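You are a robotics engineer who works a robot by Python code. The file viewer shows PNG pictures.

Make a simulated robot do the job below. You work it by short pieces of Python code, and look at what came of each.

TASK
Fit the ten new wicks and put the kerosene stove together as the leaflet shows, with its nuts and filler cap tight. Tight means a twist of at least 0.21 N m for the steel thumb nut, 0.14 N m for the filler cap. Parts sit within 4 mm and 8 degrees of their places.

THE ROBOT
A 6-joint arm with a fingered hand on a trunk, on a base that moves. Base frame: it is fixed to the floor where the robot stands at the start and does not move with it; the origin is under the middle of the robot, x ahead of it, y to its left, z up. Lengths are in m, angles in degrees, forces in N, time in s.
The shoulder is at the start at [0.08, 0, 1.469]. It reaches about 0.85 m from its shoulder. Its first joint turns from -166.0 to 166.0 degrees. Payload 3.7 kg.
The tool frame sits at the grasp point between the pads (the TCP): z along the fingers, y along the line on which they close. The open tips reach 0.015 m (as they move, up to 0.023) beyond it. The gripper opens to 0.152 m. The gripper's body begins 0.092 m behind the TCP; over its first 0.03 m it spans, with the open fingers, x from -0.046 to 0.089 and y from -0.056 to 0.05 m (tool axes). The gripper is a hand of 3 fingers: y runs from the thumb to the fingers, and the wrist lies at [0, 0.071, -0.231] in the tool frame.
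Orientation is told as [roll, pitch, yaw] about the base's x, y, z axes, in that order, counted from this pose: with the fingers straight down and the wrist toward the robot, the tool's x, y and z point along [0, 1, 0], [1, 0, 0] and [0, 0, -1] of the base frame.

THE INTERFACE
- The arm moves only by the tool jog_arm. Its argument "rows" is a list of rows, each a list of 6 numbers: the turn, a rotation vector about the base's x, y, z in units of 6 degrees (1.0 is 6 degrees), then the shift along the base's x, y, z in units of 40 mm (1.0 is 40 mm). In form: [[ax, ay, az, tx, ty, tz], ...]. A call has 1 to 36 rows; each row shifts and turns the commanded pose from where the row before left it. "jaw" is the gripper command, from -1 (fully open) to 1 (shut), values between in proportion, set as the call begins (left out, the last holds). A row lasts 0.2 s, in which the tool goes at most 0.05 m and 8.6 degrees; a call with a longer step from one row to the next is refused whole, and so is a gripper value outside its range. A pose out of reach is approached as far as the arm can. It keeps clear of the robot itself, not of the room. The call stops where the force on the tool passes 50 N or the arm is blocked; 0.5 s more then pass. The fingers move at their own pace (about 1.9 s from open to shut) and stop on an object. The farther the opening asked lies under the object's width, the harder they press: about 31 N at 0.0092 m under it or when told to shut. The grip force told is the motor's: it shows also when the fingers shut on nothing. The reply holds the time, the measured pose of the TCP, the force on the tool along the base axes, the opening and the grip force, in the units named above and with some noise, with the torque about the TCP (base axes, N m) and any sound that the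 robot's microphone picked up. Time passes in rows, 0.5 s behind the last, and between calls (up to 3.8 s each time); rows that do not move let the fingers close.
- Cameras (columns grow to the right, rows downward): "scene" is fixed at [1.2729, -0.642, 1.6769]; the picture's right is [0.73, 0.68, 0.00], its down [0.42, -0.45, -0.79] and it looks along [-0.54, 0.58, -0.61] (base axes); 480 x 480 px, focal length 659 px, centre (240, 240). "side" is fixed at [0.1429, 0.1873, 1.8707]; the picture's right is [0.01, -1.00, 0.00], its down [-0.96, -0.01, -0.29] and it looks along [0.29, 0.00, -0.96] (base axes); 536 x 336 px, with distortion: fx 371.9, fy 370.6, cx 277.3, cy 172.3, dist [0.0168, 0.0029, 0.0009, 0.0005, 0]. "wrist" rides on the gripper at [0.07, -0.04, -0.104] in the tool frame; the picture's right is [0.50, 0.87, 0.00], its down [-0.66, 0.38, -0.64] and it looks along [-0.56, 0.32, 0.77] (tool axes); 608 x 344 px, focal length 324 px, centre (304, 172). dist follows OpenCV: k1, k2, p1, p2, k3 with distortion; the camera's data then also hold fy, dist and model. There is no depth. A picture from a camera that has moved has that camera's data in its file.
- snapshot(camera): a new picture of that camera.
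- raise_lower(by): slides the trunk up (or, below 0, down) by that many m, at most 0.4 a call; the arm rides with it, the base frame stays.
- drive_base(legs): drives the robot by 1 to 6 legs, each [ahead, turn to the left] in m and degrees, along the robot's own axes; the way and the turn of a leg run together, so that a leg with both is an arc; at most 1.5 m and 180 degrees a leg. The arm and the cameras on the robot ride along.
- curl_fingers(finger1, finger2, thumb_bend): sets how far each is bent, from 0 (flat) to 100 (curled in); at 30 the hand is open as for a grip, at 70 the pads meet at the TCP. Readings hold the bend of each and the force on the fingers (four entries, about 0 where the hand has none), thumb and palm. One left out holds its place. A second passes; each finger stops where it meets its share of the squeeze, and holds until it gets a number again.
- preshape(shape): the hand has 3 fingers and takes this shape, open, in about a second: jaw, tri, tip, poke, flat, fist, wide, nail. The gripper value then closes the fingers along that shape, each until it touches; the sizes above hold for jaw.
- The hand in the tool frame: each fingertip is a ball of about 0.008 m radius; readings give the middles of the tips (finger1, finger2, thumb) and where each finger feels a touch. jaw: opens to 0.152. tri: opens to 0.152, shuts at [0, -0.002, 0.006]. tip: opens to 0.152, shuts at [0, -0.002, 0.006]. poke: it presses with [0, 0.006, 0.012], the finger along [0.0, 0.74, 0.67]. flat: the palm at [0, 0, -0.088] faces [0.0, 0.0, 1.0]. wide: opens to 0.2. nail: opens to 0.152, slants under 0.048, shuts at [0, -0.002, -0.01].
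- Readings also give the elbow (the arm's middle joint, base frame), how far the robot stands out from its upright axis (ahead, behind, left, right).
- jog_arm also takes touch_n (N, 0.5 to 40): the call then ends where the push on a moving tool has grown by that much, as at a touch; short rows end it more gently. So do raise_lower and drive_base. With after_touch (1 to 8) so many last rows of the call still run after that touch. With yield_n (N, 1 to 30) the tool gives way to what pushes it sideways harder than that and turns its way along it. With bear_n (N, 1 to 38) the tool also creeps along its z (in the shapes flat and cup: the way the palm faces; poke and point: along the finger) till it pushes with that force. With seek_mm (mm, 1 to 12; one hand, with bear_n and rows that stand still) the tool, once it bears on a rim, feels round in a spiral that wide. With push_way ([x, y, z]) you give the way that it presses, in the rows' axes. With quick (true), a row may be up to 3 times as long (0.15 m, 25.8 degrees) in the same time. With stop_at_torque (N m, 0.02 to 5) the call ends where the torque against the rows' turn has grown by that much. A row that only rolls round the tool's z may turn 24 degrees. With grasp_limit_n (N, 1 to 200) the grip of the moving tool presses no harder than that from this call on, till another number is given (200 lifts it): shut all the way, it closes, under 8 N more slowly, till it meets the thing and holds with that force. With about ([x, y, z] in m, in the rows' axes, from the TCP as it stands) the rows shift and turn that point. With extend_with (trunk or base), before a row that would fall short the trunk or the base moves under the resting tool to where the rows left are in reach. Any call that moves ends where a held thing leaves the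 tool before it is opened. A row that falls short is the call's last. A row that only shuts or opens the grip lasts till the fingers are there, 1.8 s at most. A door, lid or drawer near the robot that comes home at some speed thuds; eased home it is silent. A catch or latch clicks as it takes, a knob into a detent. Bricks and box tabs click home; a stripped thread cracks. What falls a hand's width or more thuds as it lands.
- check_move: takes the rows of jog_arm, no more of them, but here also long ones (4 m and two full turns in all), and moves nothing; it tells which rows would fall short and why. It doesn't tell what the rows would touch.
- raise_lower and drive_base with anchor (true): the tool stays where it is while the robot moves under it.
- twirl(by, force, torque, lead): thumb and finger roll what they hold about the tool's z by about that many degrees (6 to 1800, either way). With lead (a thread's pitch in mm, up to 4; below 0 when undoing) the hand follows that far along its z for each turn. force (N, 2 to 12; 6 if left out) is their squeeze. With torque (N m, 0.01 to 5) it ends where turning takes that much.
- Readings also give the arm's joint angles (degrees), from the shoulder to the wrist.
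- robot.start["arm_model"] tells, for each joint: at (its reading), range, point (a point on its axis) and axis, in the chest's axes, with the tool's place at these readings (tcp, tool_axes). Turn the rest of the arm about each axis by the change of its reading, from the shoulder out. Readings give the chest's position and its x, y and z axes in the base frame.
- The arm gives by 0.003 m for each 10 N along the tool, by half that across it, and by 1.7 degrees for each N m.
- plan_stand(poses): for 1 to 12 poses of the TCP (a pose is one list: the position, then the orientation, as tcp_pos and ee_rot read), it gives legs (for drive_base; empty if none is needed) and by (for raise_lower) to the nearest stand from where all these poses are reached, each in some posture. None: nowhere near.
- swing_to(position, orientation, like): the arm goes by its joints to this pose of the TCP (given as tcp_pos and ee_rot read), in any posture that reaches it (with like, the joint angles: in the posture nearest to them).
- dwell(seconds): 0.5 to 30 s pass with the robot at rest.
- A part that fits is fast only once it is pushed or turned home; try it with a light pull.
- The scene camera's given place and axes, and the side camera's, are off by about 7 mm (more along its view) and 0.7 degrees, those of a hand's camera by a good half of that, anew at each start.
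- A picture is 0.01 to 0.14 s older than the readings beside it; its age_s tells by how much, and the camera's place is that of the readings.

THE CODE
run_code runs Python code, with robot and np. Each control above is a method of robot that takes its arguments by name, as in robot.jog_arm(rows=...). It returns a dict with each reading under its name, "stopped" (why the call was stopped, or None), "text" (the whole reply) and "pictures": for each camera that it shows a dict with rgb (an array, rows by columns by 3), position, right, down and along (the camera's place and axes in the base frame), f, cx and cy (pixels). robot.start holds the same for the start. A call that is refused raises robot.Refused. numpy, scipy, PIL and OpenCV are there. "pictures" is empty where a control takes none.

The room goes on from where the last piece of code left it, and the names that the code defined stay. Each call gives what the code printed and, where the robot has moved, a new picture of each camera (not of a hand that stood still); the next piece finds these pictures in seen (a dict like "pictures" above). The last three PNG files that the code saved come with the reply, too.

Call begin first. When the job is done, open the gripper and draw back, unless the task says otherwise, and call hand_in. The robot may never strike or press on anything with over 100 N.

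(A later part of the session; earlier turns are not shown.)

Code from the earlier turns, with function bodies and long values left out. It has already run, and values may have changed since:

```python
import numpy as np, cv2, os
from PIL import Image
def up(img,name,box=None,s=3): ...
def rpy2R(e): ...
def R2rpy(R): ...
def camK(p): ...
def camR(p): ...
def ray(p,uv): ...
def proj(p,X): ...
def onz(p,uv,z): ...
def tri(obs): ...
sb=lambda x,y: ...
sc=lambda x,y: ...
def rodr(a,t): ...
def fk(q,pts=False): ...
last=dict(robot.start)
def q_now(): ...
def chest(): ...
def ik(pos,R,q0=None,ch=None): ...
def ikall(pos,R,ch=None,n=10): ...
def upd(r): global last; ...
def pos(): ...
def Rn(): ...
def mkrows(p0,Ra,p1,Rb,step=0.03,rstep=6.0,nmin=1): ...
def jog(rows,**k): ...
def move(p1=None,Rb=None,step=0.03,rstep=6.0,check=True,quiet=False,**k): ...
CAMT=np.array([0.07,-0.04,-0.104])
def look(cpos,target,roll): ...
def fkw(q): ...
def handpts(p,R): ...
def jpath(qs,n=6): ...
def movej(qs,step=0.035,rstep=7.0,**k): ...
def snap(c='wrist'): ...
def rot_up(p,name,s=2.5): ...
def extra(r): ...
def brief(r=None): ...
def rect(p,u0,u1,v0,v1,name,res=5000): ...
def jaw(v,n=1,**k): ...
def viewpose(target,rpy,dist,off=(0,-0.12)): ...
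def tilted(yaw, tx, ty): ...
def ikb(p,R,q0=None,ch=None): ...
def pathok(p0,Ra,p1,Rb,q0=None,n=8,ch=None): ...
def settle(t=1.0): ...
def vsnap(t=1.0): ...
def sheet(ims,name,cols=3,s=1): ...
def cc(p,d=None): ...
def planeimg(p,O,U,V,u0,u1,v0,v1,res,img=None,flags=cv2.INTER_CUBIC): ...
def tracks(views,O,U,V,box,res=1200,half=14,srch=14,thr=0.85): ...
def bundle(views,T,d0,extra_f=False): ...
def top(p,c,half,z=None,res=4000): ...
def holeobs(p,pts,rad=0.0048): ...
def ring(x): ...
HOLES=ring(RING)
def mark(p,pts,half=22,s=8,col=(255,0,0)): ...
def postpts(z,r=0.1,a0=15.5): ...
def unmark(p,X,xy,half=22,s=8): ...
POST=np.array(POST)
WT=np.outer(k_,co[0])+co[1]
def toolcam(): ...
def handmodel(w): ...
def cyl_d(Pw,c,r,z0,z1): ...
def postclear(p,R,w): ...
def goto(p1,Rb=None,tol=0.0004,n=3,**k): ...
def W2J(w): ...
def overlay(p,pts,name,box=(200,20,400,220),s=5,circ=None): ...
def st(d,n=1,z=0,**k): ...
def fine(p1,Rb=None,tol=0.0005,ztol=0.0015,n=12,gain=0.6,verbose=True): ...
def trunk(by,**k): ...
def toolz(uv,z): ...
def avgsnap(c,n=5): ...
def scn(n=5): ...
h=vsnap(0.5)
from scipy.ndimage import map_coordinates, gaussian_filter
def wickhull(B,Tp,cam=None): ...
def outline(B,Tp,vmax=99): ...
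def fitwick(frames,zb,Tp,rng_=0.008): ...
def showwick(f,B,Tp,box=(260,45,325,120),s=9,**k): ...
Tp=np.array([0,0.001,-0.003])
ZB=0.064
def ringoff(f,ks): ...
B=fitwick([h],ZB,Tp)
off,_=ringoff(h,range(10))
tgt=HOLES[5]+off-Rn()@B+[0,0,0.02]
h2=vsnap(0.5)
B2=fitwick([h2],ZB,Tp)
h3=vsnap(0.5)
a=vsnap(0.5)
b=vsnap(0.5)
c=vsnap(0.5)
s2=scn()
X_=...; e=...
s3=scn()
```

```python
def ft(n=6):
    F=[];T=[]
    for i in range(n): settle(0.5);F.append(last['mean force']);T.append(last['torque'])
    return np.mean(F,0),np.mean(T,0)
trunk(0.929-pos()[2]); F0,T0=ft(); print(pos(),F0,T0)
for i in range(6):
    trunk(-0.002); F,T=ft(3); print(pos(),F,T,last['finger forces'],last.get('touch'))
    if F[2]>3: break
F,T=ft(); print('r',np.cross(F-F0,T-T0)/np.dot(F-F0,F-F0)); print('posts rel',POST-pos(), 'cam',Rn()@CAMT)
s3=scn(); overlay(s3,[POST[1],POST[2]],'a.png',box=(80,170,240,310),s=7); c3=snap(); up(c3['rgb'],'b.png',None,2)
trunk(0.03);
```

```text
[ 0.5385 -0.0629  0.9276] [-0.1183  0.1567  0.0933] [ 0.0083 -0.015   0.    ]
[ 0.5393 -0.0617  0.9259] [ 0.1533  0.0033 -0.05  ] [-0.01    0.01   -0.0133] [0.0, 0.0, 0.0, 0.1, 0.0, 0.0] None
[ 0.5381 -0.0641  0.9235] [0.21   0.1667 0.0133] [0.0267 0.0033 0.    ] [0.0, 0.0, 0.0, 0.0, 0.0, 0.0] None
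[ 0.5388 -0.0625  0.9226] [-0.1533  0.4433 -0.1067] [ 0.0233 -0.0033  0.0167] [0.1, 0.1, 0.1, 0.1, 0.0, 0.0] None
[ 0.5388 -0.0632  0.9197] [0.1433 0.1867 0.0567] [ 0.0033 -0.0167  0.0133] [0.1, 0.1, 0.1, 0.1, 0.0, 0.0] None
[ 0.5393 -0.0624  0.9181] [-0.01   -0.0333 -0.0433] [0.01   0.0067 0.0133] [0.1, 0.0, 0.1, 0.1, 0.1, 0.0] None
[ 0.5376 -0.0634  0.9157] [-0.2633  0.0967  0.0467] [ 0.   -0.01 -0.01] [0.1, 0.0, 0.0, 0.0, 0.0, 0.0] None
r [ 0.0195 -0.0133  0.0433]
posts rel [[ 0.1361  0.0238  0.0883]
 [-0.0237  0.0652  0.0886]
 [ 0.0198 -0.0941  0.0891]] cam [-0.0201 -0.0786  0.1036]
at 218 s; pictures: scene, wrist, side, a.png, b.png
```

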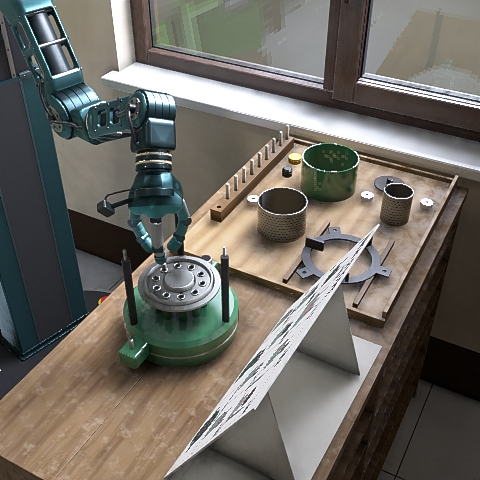

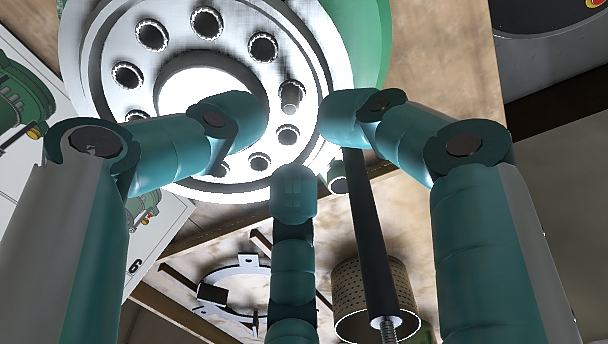

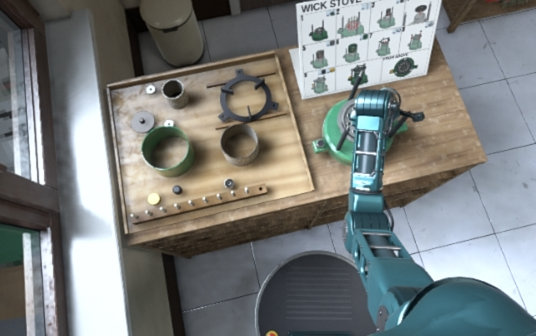

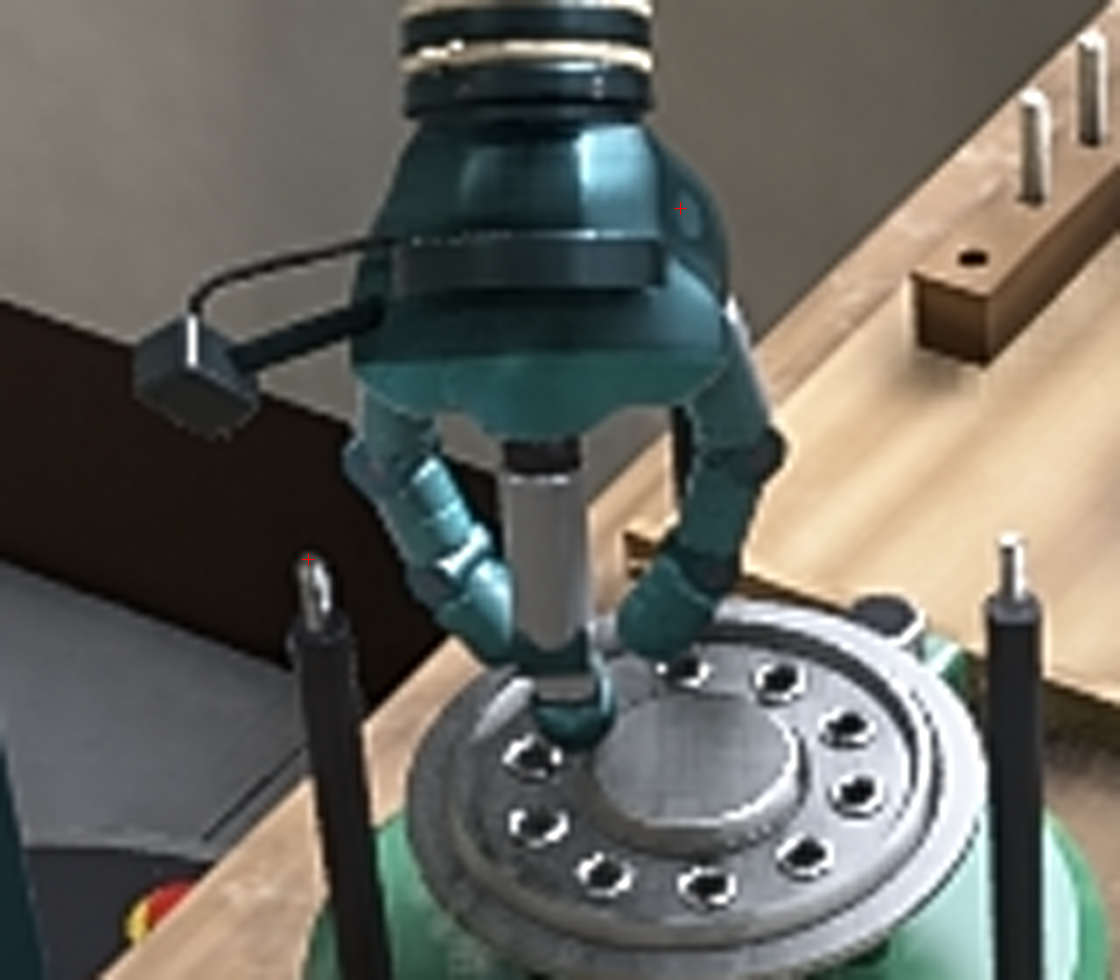

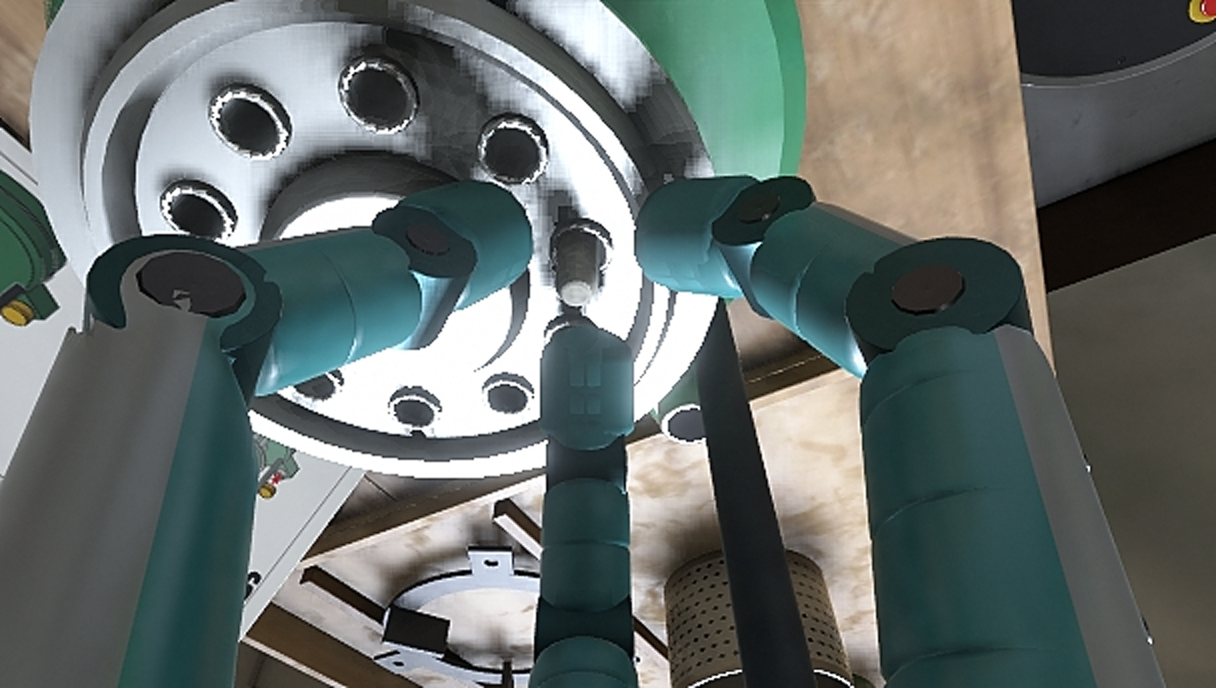

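```python
def brief(r=None):
    r=r or last
    ex=[l for l in extra(r) if not l.startswith(('touch:','mean force'))]
    print('t',r['time'],'pos',r['tcp_pos'],'rot',r['ee_rot'],'F',r.get('mean force',r['contact_force']),'T',r['torque'],'w',r['gripper_width'],'g',r['grasp_force'],'q',[round(x) for x in q_now()],*ex)
def mv(p,yaw=None,**k):
    R=None if yaw is None else (rpy2R([0,0,yaw]) if np.isscalar(yaw) else yaw)
    r=move(p,R,quiet=True,**k)
    if r['stopped'] or 'out of reach' in r['text']:
        brief(); raise RuntimeError('move cut short')
def tz(): return last['chest position'][2]
def set_trunk(z,**k):
    if abs(z-tz())>0.004: trunk(z-tz(),**k)
def pickwick(k):
    yaw=[195,197,200,200,202,205,208,212,216,220][k]; Tk=[1.35,1.35,1.35,1.35,1.34,1.34,1.33,1.31,1.29,1.28][k]
    if pos()[1]<0.1:
        set_trunk(1.42)
        mv([pos()[0],pos()[1],1.06]); mv([0.49,0.10,1.06],160)
    jaw(W2J(0.024))
    hov=np.r_[WT[k][:2],0.853+tz()-Tk]
    if k>=5: mv([0.42,0.30,1.02],190)
    mv(hov,yaw); set_trunk(Tk+0.03)
    fine(np.r_[WT[k][:2],0.883],rpy2R([0,0,yaw]),tol=0.0006,ztol=0.004,verbose=False)
    r=trunk(0.853-pos()[2],touch_n=4)
    if r['stopped']: brief(); raise RuntimeError('touch at rack')
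    fine(np.r_[WT[k][:2],0.853],None,tol=0.001,ztol=0.002,verbose=False,n=6)
    a=snap()
    jaw(W2J(0.013),1); jaw(1,3,grasp_limit_n=8); zg=pos()[2]; b=snap()
    print('grip',k,'w',last['gripper_width'],last['finger forces'],'z',zg)
    if last['gripper_width']<0.002 or min(last['finger forces'][i] for i in (0,1,4))<2: raise RuntimeError('bad grip')
    set_trunk(1.42)
    return dict(k=k,zb=0.064+(zg-0.8529),ims=[a,b],yaw=yaw)
HY={0:134,1:134,2:130,3:136,4:134,5:134,6:136,7:134,8:132,9:138}
def carry(G,j):
    if G['k']>=5: mv([0.42,0.30,1.02],190)
    else: mv([pos()[0]+0.01,pos()[1],1.0])
    mv([0.50,0.09,1.09],156); mv(np.r_[HOLES[j][:2],1.09],HY[j])
    mv(HOLES[j]+[0,0,G['zb']+0.045],step=0.02); f1=vsnap(0.5)
    trunk(-0.022); f2=vsnap(0.5)
    B1=fitwick([f1],G['zb'],Tp);B2=fitwick([f2],G['zb'],Tp);B=fitwick([f1,f2],G['zb'],Tp)
    off,n=ringoff(f2,[i for i in range(10) if i not in DONE])
    print('B',B1*1000,B2*1000,B*1000,'off',off*1000,n)
    G.update(B=B,j=j,f=(f1,f2),off=off,ok=np.linalg.norm(B1-B2)<0.0012); return G
def insert(G):
    j=G['j'];off=np.clip(G['off'],-0.001,0.001)*0.5
    trunk(-(pos()[2]-G['zb']-HOLES[j][2]-0.007))
    fine(HOLES[j]+off-Rn()@G['B']+[0,0,0.007],None,tol=0.0005,ztol=0.003,verbose=False)
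    a=vsnap(0.5)
    r=trunk(-0.02,touch_n=2.5); settle(0.6); brief(r); b=snap(); G['ins']=[a,b]
    d=np.abs(a['rgb'][148:172,280:304].astype(float)/a['rgb'][148:172,280:304].mean()-b['rgb'][148:172,280:304].astype(float)/b['rgb'][148:172,280:304].mean()).mean()
    print('top change',round(d,3),'F',last['mean force'])
    if (r['stopped'] and last['mean force'][2]>0.8) or last['mean force'][2]>1.5: trunk(0.015); G['ins'].append(snap()); return False
    r=trunk(0.926-pos()[2],touch_n=4); brief(r); G['ins'].append(snap())
    if pos()[2]>0.94: return False
    jaw(W2J(0.02),2); set_trunk(1.42); G['ins'].append(vsnap(0.5)); DONE.append(j); return True
def report(G,name='a.png'):
    ims=[overlay(cc(x),[],None,box=(240,40,340,180),s=3) for x in G['ims']]
    if 'f' in G: ims+=[showwick(f,G['B'],Tp,box=(265,45,315,115),s=6) for f in G['f']]
    ims+=[overlay(cc(x),[],None,box=(240,40,340,180),s=3) for x in G.get('ins',[])]
    while len(ims)<8: ims.append(ims[0]*0)
    sheet(ims,name,4)
DONE=[5]
G=pickwick(1); carry(G,0); report(G)
```

```text
grip 1 w 0.0063 [7.4, 6.6, 0.0, 0.1, 7.0, 0.1] z 0.8527
B [ 1.3 -0.2 63.8] [ 1.5 -0.1 63.8] [ 1.4 -0.1 63.8] off [-0.8125  0.5625  0.    ] 2
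at 248 s; pictures: scene, wrist, side, a.png
```

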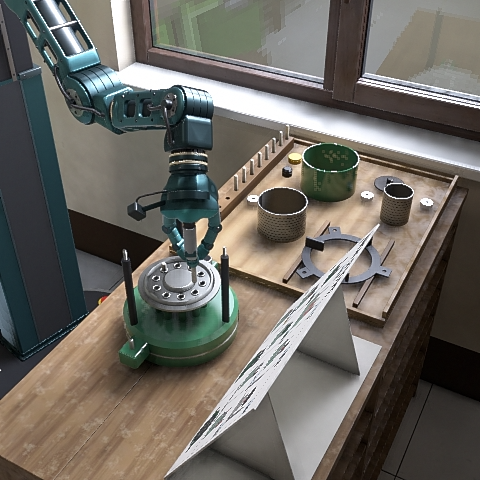

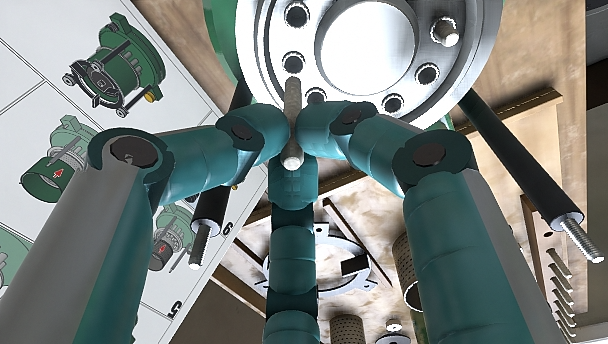

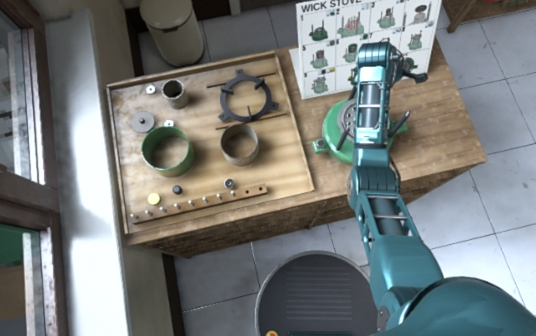

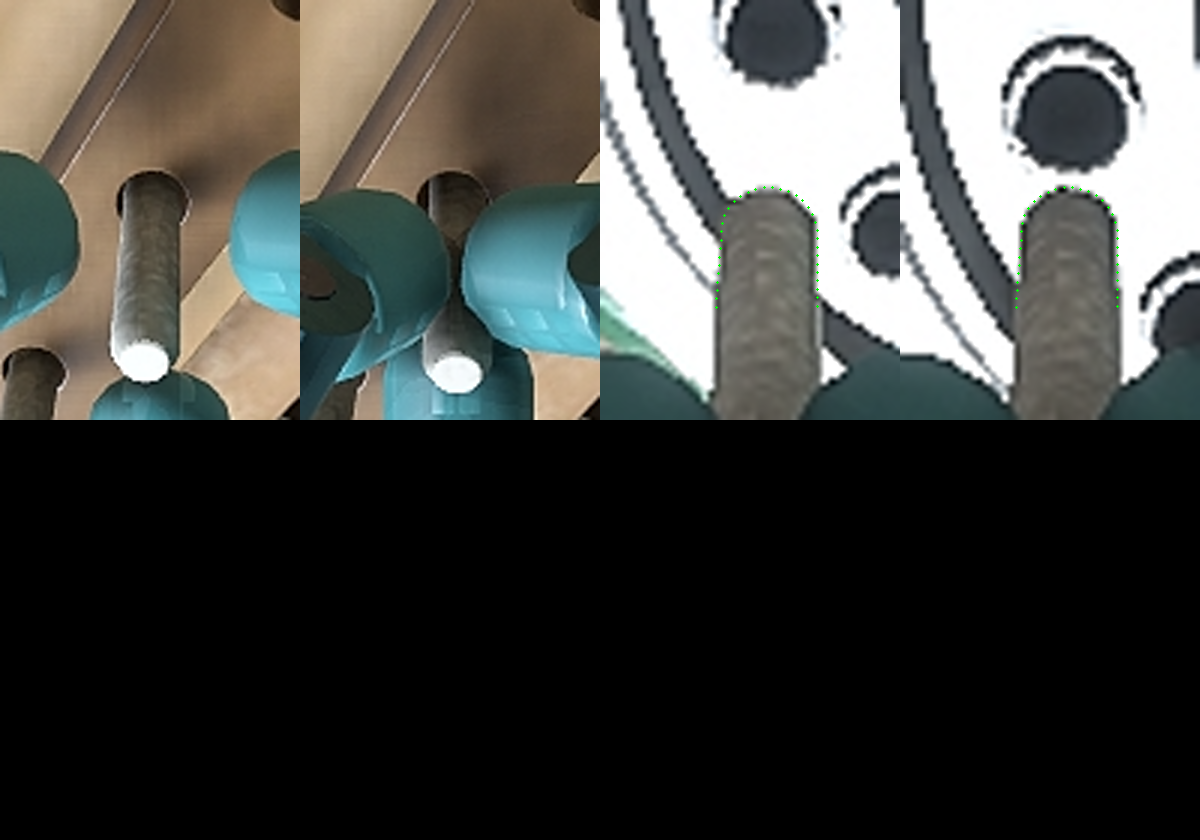

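```python
def insert(G):
    j=G['j'];off=np.array([-0.0008,0.0006,0])*0.4+np.clip(G['off'],-0.0015,0.0015)*0.6
    trunk(-(pos()[2]-G['zb']-HOLES[j][2]-0.007))
    fine(HOLES[j]+off-Rn()@G['B']+[0,0,0.007],None,tol=0.0005,ztol=0.003,verbose=False)
    a=vsnap(0.5)
    r=trunk(-0.02,touch_n=2.5); settle(0.6); brief(r); b=snap(); G['ins']=[a,b]
    d=np.abs(a['rgb'][148:172,280:304].astype(float)/a['rgb'][148:172,280:304].mean()-b['rgb'][148:172,280:304].astype(float)/b['rgb'][148:172,280:304].mean()).mean()
    print('top change',round(d,3),'F',last['mean force'])
    if (r['stopped'] and last['mean force'][2]>0.8) or last['mean force'][2]>1.5 or d>0.2: G['ins'].append(snap()); return False
    r=trunk(0.926-pos()[2],touch_n=4); brief(r); G['ins'].append(snap())
    if pos()[2]>0.94: return False
    jaw(W2J(0.02),2); set_trunk(1.42); G['ins'].append(vsnap(0.5)); DONE.append(j); return True
ok=insert(G); report(G,'a.png'); print(ok)
if ok:
    G=pickwick(2); carry(G,1); report(G,'b.png')
```

```text
t 253.9 pos [0.6247, -0.0665, 0.9424] rot [0.0, -0.1, 134.1] F [-0.9, 0.7, -0.7] T [-0.01, -0.02, 0.01] w 0.0054 g 8.1 q [2, 38, 73, -27, -81, -139]
top change 0.208 F [-0.25, -0.13, -0.11]
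False
at 254 s; pictures: scene, wrist, side, a.png
```

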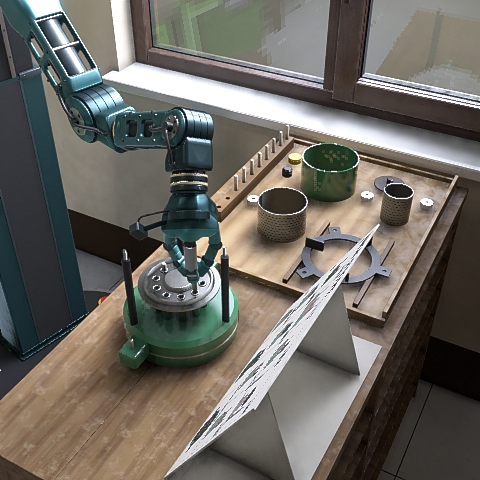

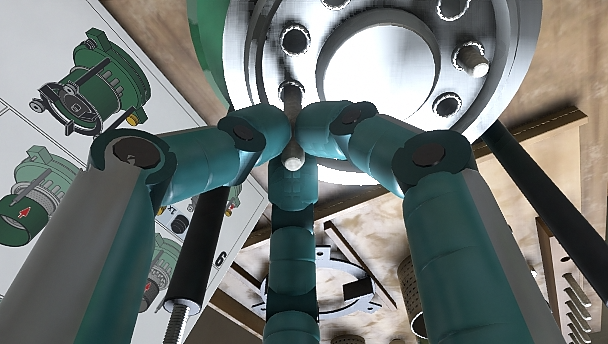

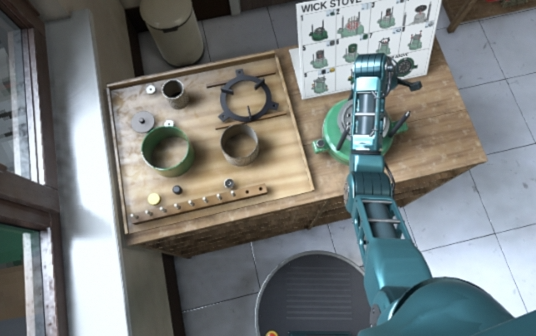

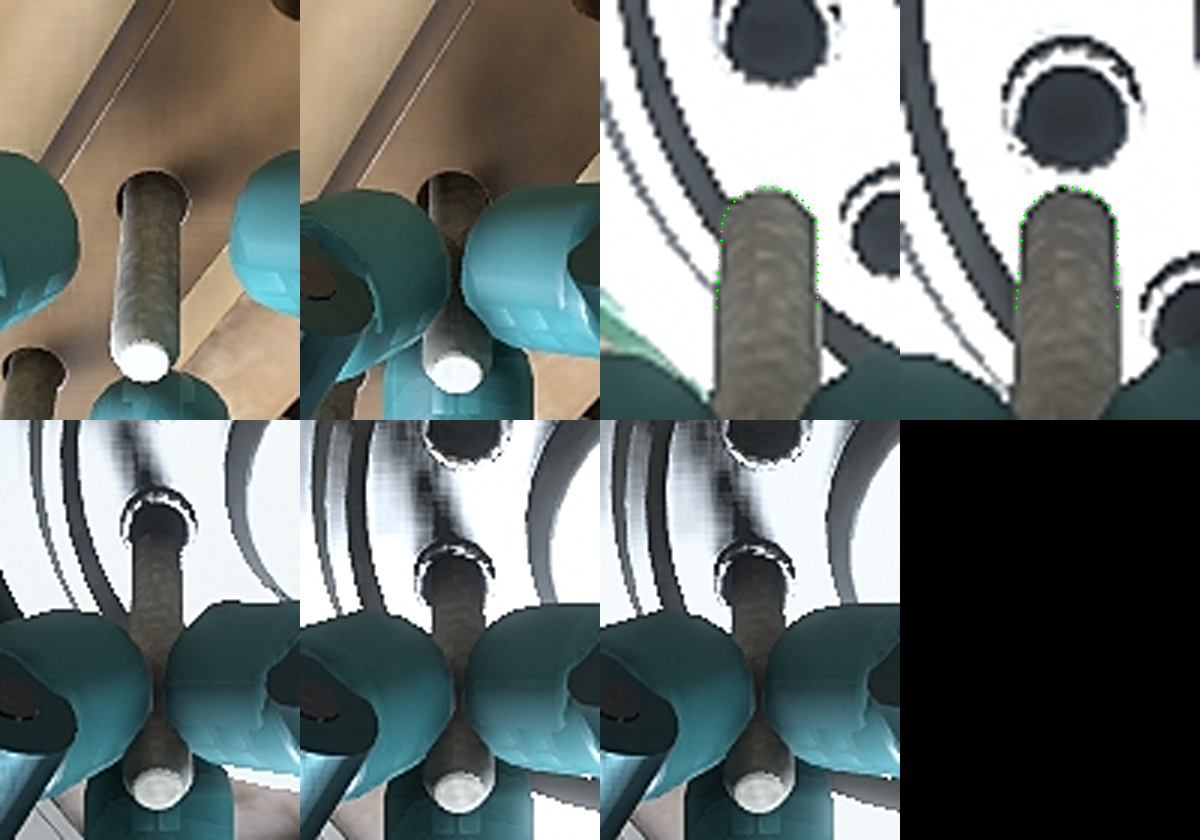

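```python
def topuv(f):
    g=gaussian_filter(f['rgb'][135:195,274:312].astype(float).min(2),2.5); v,u=np.unravel_index(g.argmax(),g.shape); return np.array([u+274,v+135])
def finish(G):
    r=trunk(0.926-pos()[2],touch_n=4); G['ins'].append(snap())
    if r['stopped']: brief(r)
    if pos()[2]>0.935: return False
    jaw(W2J(0.02),2); set_trunk(1.42); G['ins'].append(vsnap(0.5)); DONE.append(G['j']); return True
def insert(G):
    j=G['j'];off=np.array([-0.0008,0.0006,0])*0.4+np.clip(G['off'],-0.0015,0.0015)*0.6
    trunk(-(pos()[2]-G['zb']-HOLES[j][2]-0.007))
    fine(HOLES[j]+off-Rn()@G['B']+[0,0,0.007],None,tol=0.0005,ztol=0.003,verbose=False)
    a=vsnap(0.5)
    r=trunk(-0.02,touch_n=2.5); settle(0.6); b=snap(); G['ins']=[a,b]
    d=np.linalg.norm(topuv(a)-topuv(b))
    print('z',pos()[2],'top',topuv(a),topuv(b),'F',last['mean force'],r['stopped'])
    if (r['stopped'] and last['mean force'][2]>0.8) or last['mean force'][2]>1.5 or d>4.5: return False
    return finish(G)
G['ins']=G['ins'][:2]; ok=finish(G); report(G,'a.png')
if ok:
    G=pickwick(2); carry(G,1); ok=G['ok'] and insert(G); report(G,'b.png'); print(ok,DONE)
```

```text
grip 2 w 0.0134 [4.6, 4.4, 0.1, 0.0, 4.7, 0.0] z 0.854
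B [ 1.8 -0.6 65.1] [-0.4 -0.7 65.1] [-0.3 -0.4 65.1] off [ 0.375 -0.375  0.   ] 3
False [5, 0]
at 282 s; pictures: scene, wrist, side, a.png, b.png
```

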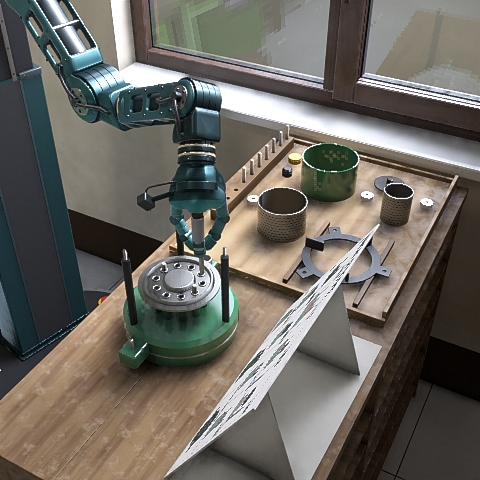

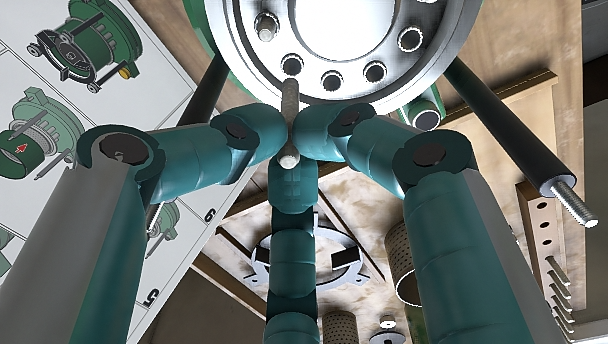

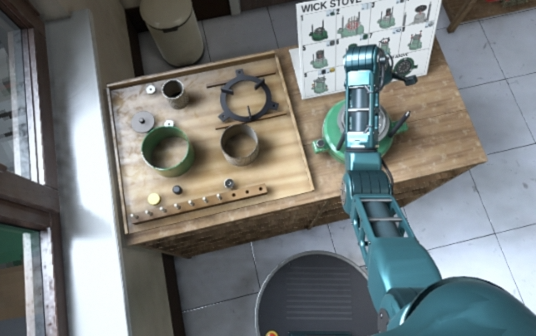

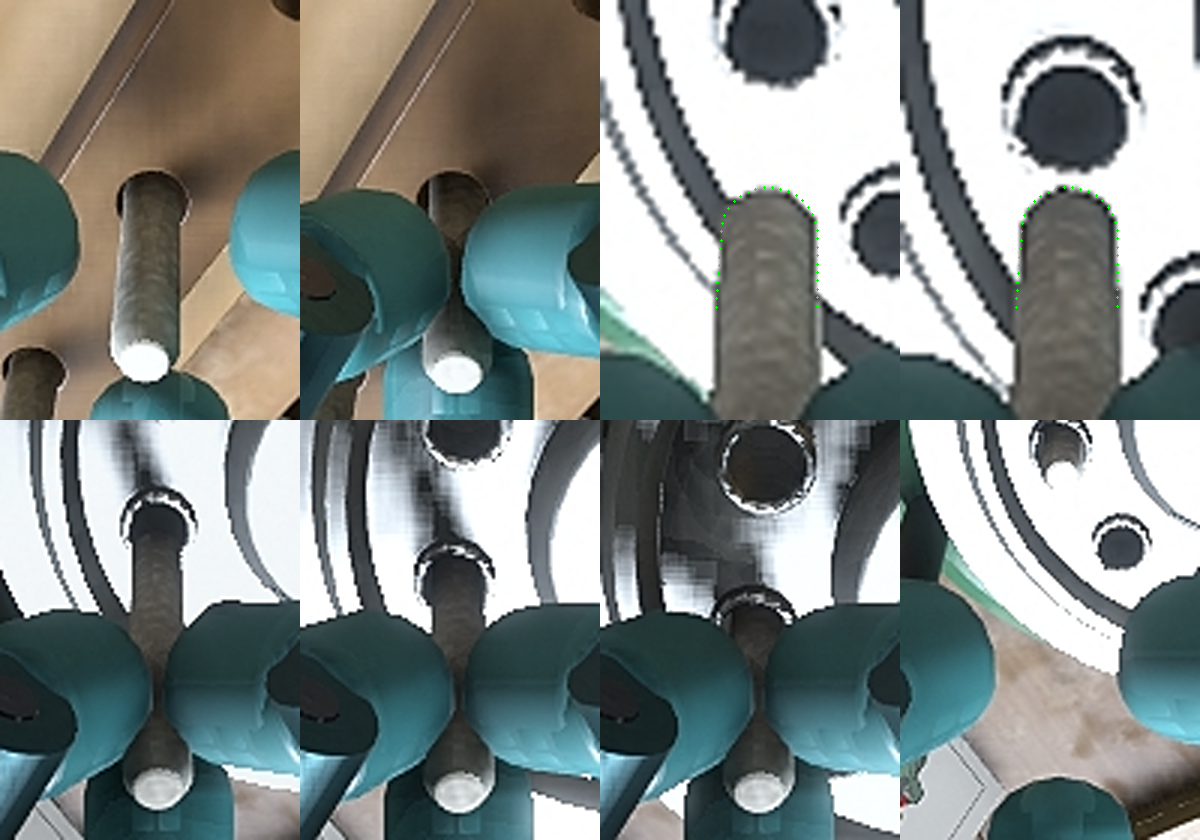

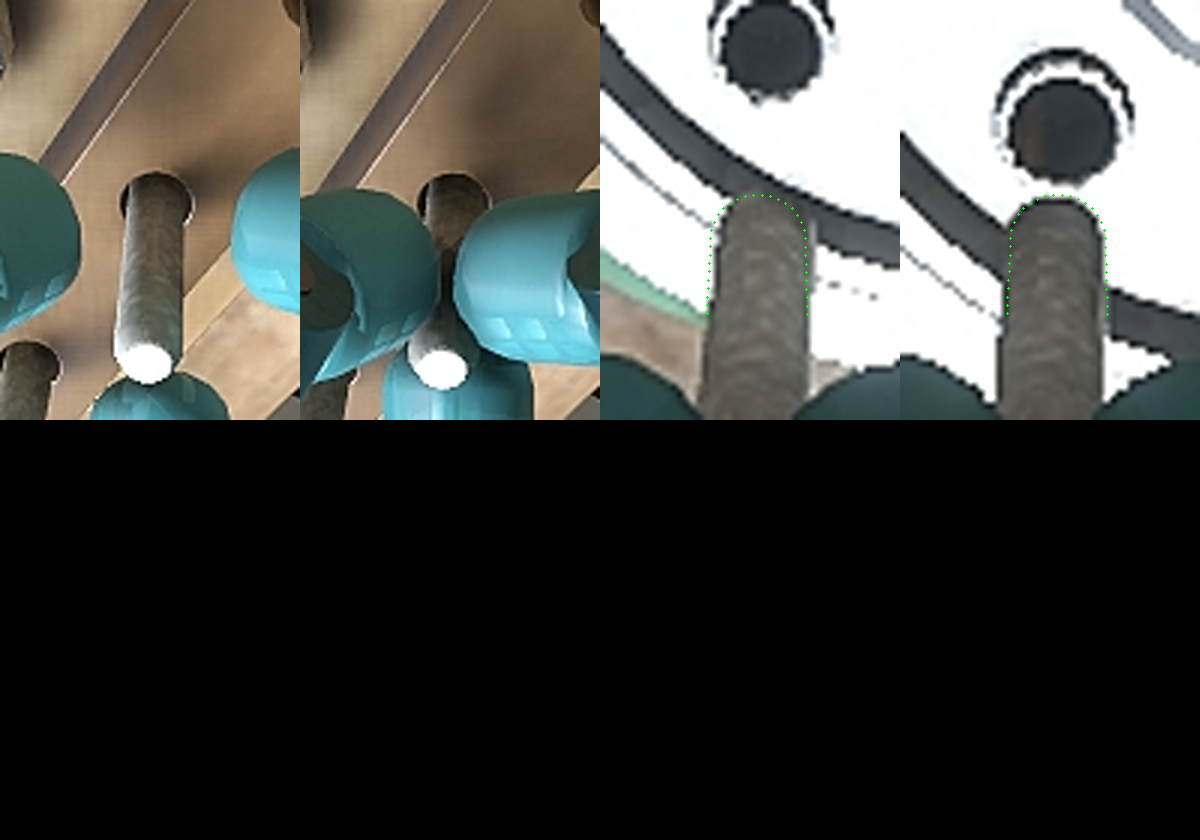

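```python
def carry(G,j):
    if G['k']>=5: mv([0.42,0.30,1.02],190)
    else: mv([pos()[0]+0.01,pos()[1],1.0])
    mv([0.50,0.09,1.09],156); mv(np.r_[HOLES[j][:2],1.09],HY[j])
    mv(HOLES[j]+[0,0,G['zb']+0.045],step=0.02); f1=vsnap(0.5)
    trunk(-0.012); f3=vsnap(0.5); trunk(-0.009); f2=vsnap(0.5)
    Bs=np.array([fitwick([f],G['zb'],Tp,0.007) for f in (f1,f3,f2)]); B=np.median(Bs,0)
    off,n=ringoff(f2,[i for i in range(10) if i not in DONE])
    print('B',Bs[:,:2].ravel()*1000,'off',off*1000,n)
    G.update(B=B,j=j,f=(f1,f2),off=off,ok=(np.linalg.norm(Bs-B,axis=1)<0.0007).sum()>=2); return G
ok=insert(G); report(G,'a.png'); print(ok,DONE)
for k,j,nm in [(3,2,'b.png'),(4,3,'c.png')]:
    if not ok: break
    G=pickwick(k); carry(G,j); ok=G['ok'] and insert(G); report(G,nm); print(ok,DONE)
```

```text
z 0.9438 top [289 162] [289 162] F [0.17, 0.16, -0.04] None
True [5, 0, 1]
grip 3 w 0.0052 [6.9, 6.7, 0.0, 0.1, 6.9, 0.0] z 0.8523
B [ 0.3 -0.5  0.6 -0.9 -0.2 -0.7] off [0.375  0.6875 0.    ] 2
z 0.9436 top [294 164] [294 164] F [0.07, -0.16, -0.12] None
True [5, 0, 1, 2]
grip 4 w 0.0145 [3.8, 3.7, 0.0, 0.1, 4.1, 0.1] z 0.8535
B [ 3.2 -2.5  0.8  0.4  0.3 -1.1] off [0.5 0.5 0. ] 1
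False [5, 0, 1, 2]
at 365 s; pictures: scene, wrist, side, a.png, b.png, c.png
```

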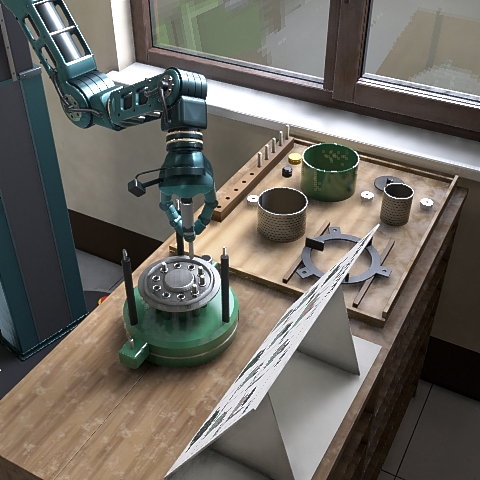

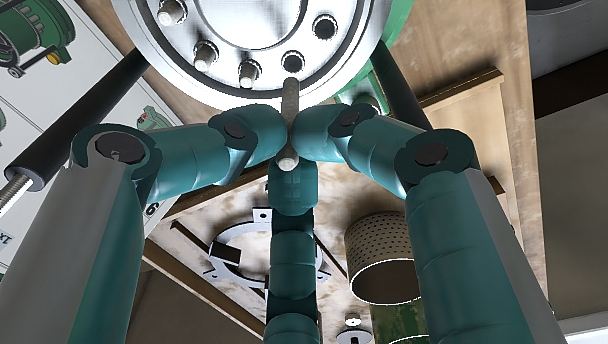

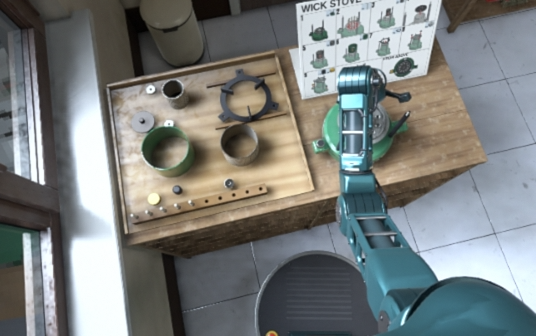

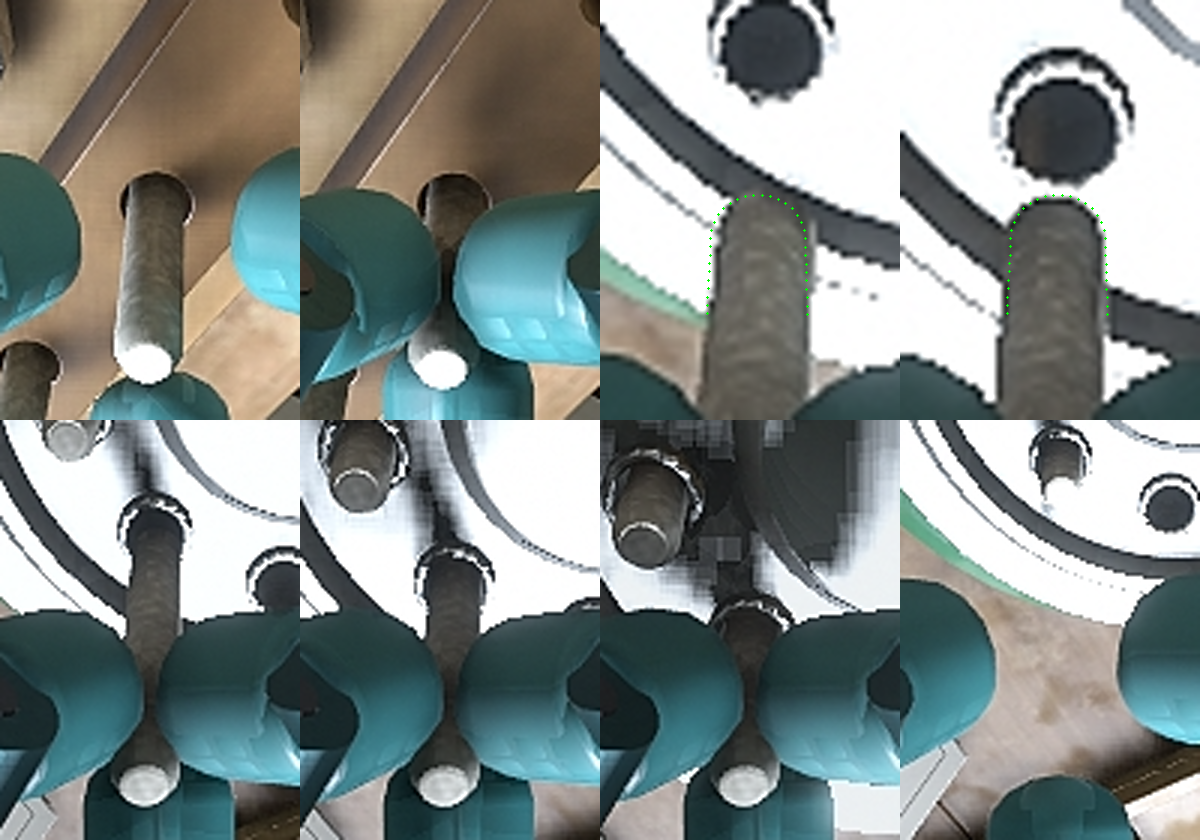

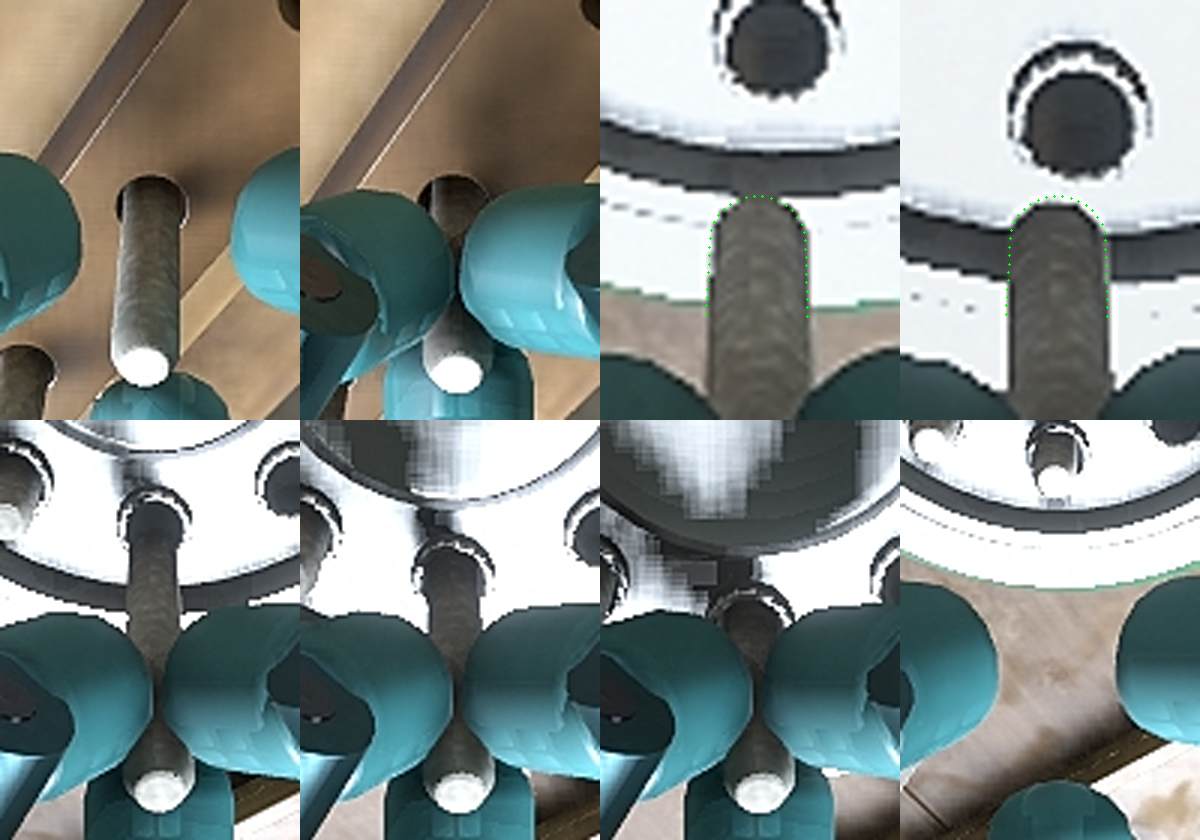

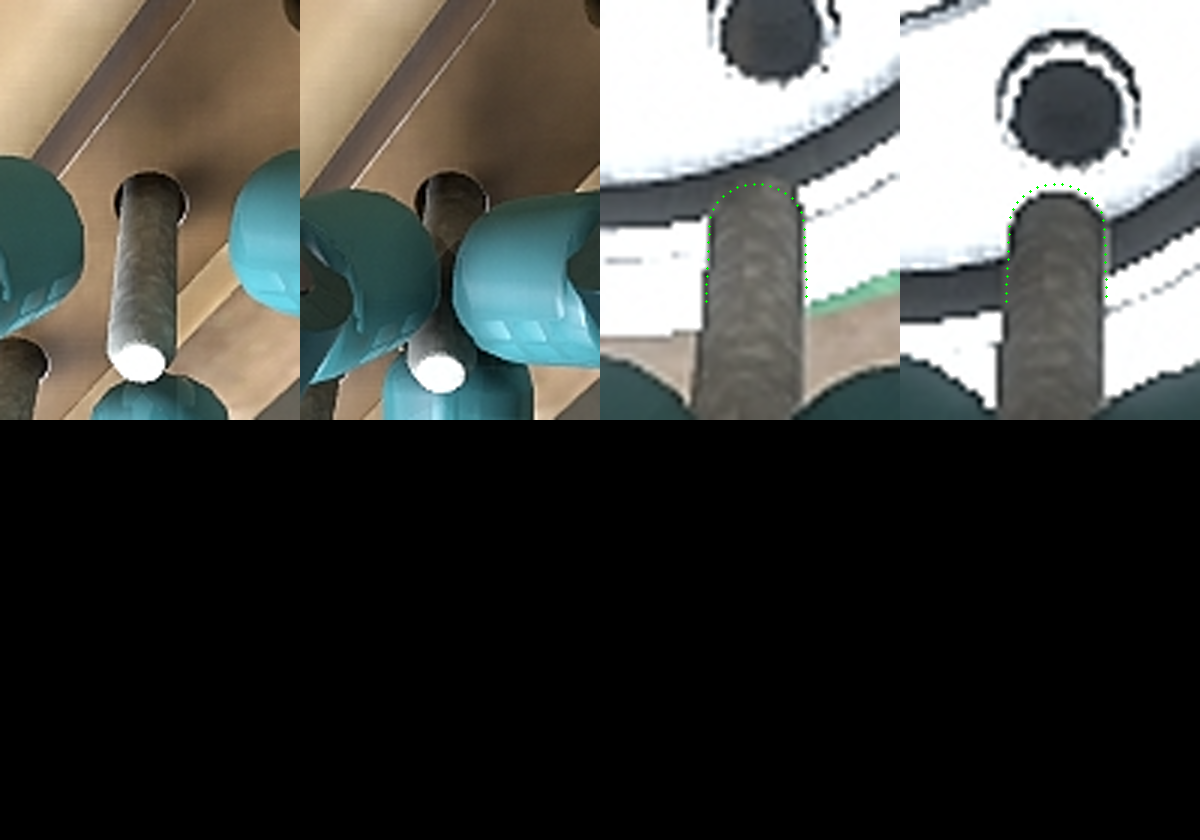

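```python
G['B']=fitwick([G['f'][1]],G['zb'],Tp,0.005)
ok=insert(G); report(G,'a.png'); print(ok,DONE)
for k,j,nm in [(5,4,'b.png'),(6,9,'c.png')]:
    if not ok: break
    G=pickwick(k); carry(G,j); ok=G['ok'] and insert(G); report(G,nm); print(ok,DONE)
```

```text
z 0.9432 top [288 165] [289 164] F [0.21, 0.04, -0.21] None
True [5, 0, 1, 2, 3]
grip 5 w 0.0069 [5.3, 4.4, 0.0, 0.0, 5.2, 0.2] z 0.8532
B [ 1.3 -2.2  1.7 -0.1  2.2 -0.2] off [0. 0. 0.] 0
z 0.9438 top [293 161] [293 161] F [0.09, -0.38, -0.17] None
True [5, 0, 1, 2, 3, 4]
grip 6 w 0.0058 [7.1, 7.4, 0.0, 0.0, 6.8, 0.0] z 0.8526
B [ 2.3 -0.4  2.6 -0.6  2.5 -0.5] off [0.875 0.375 0.   ] 3
z 0.9443 top [294 163] [294 163] F [0.09, -0.06, -0.07] None
True [5, 0, 1, 2, 3, 4, 9]
at 463 s; pictures: scene, wrist, side, a.png, b.png, c.png
```

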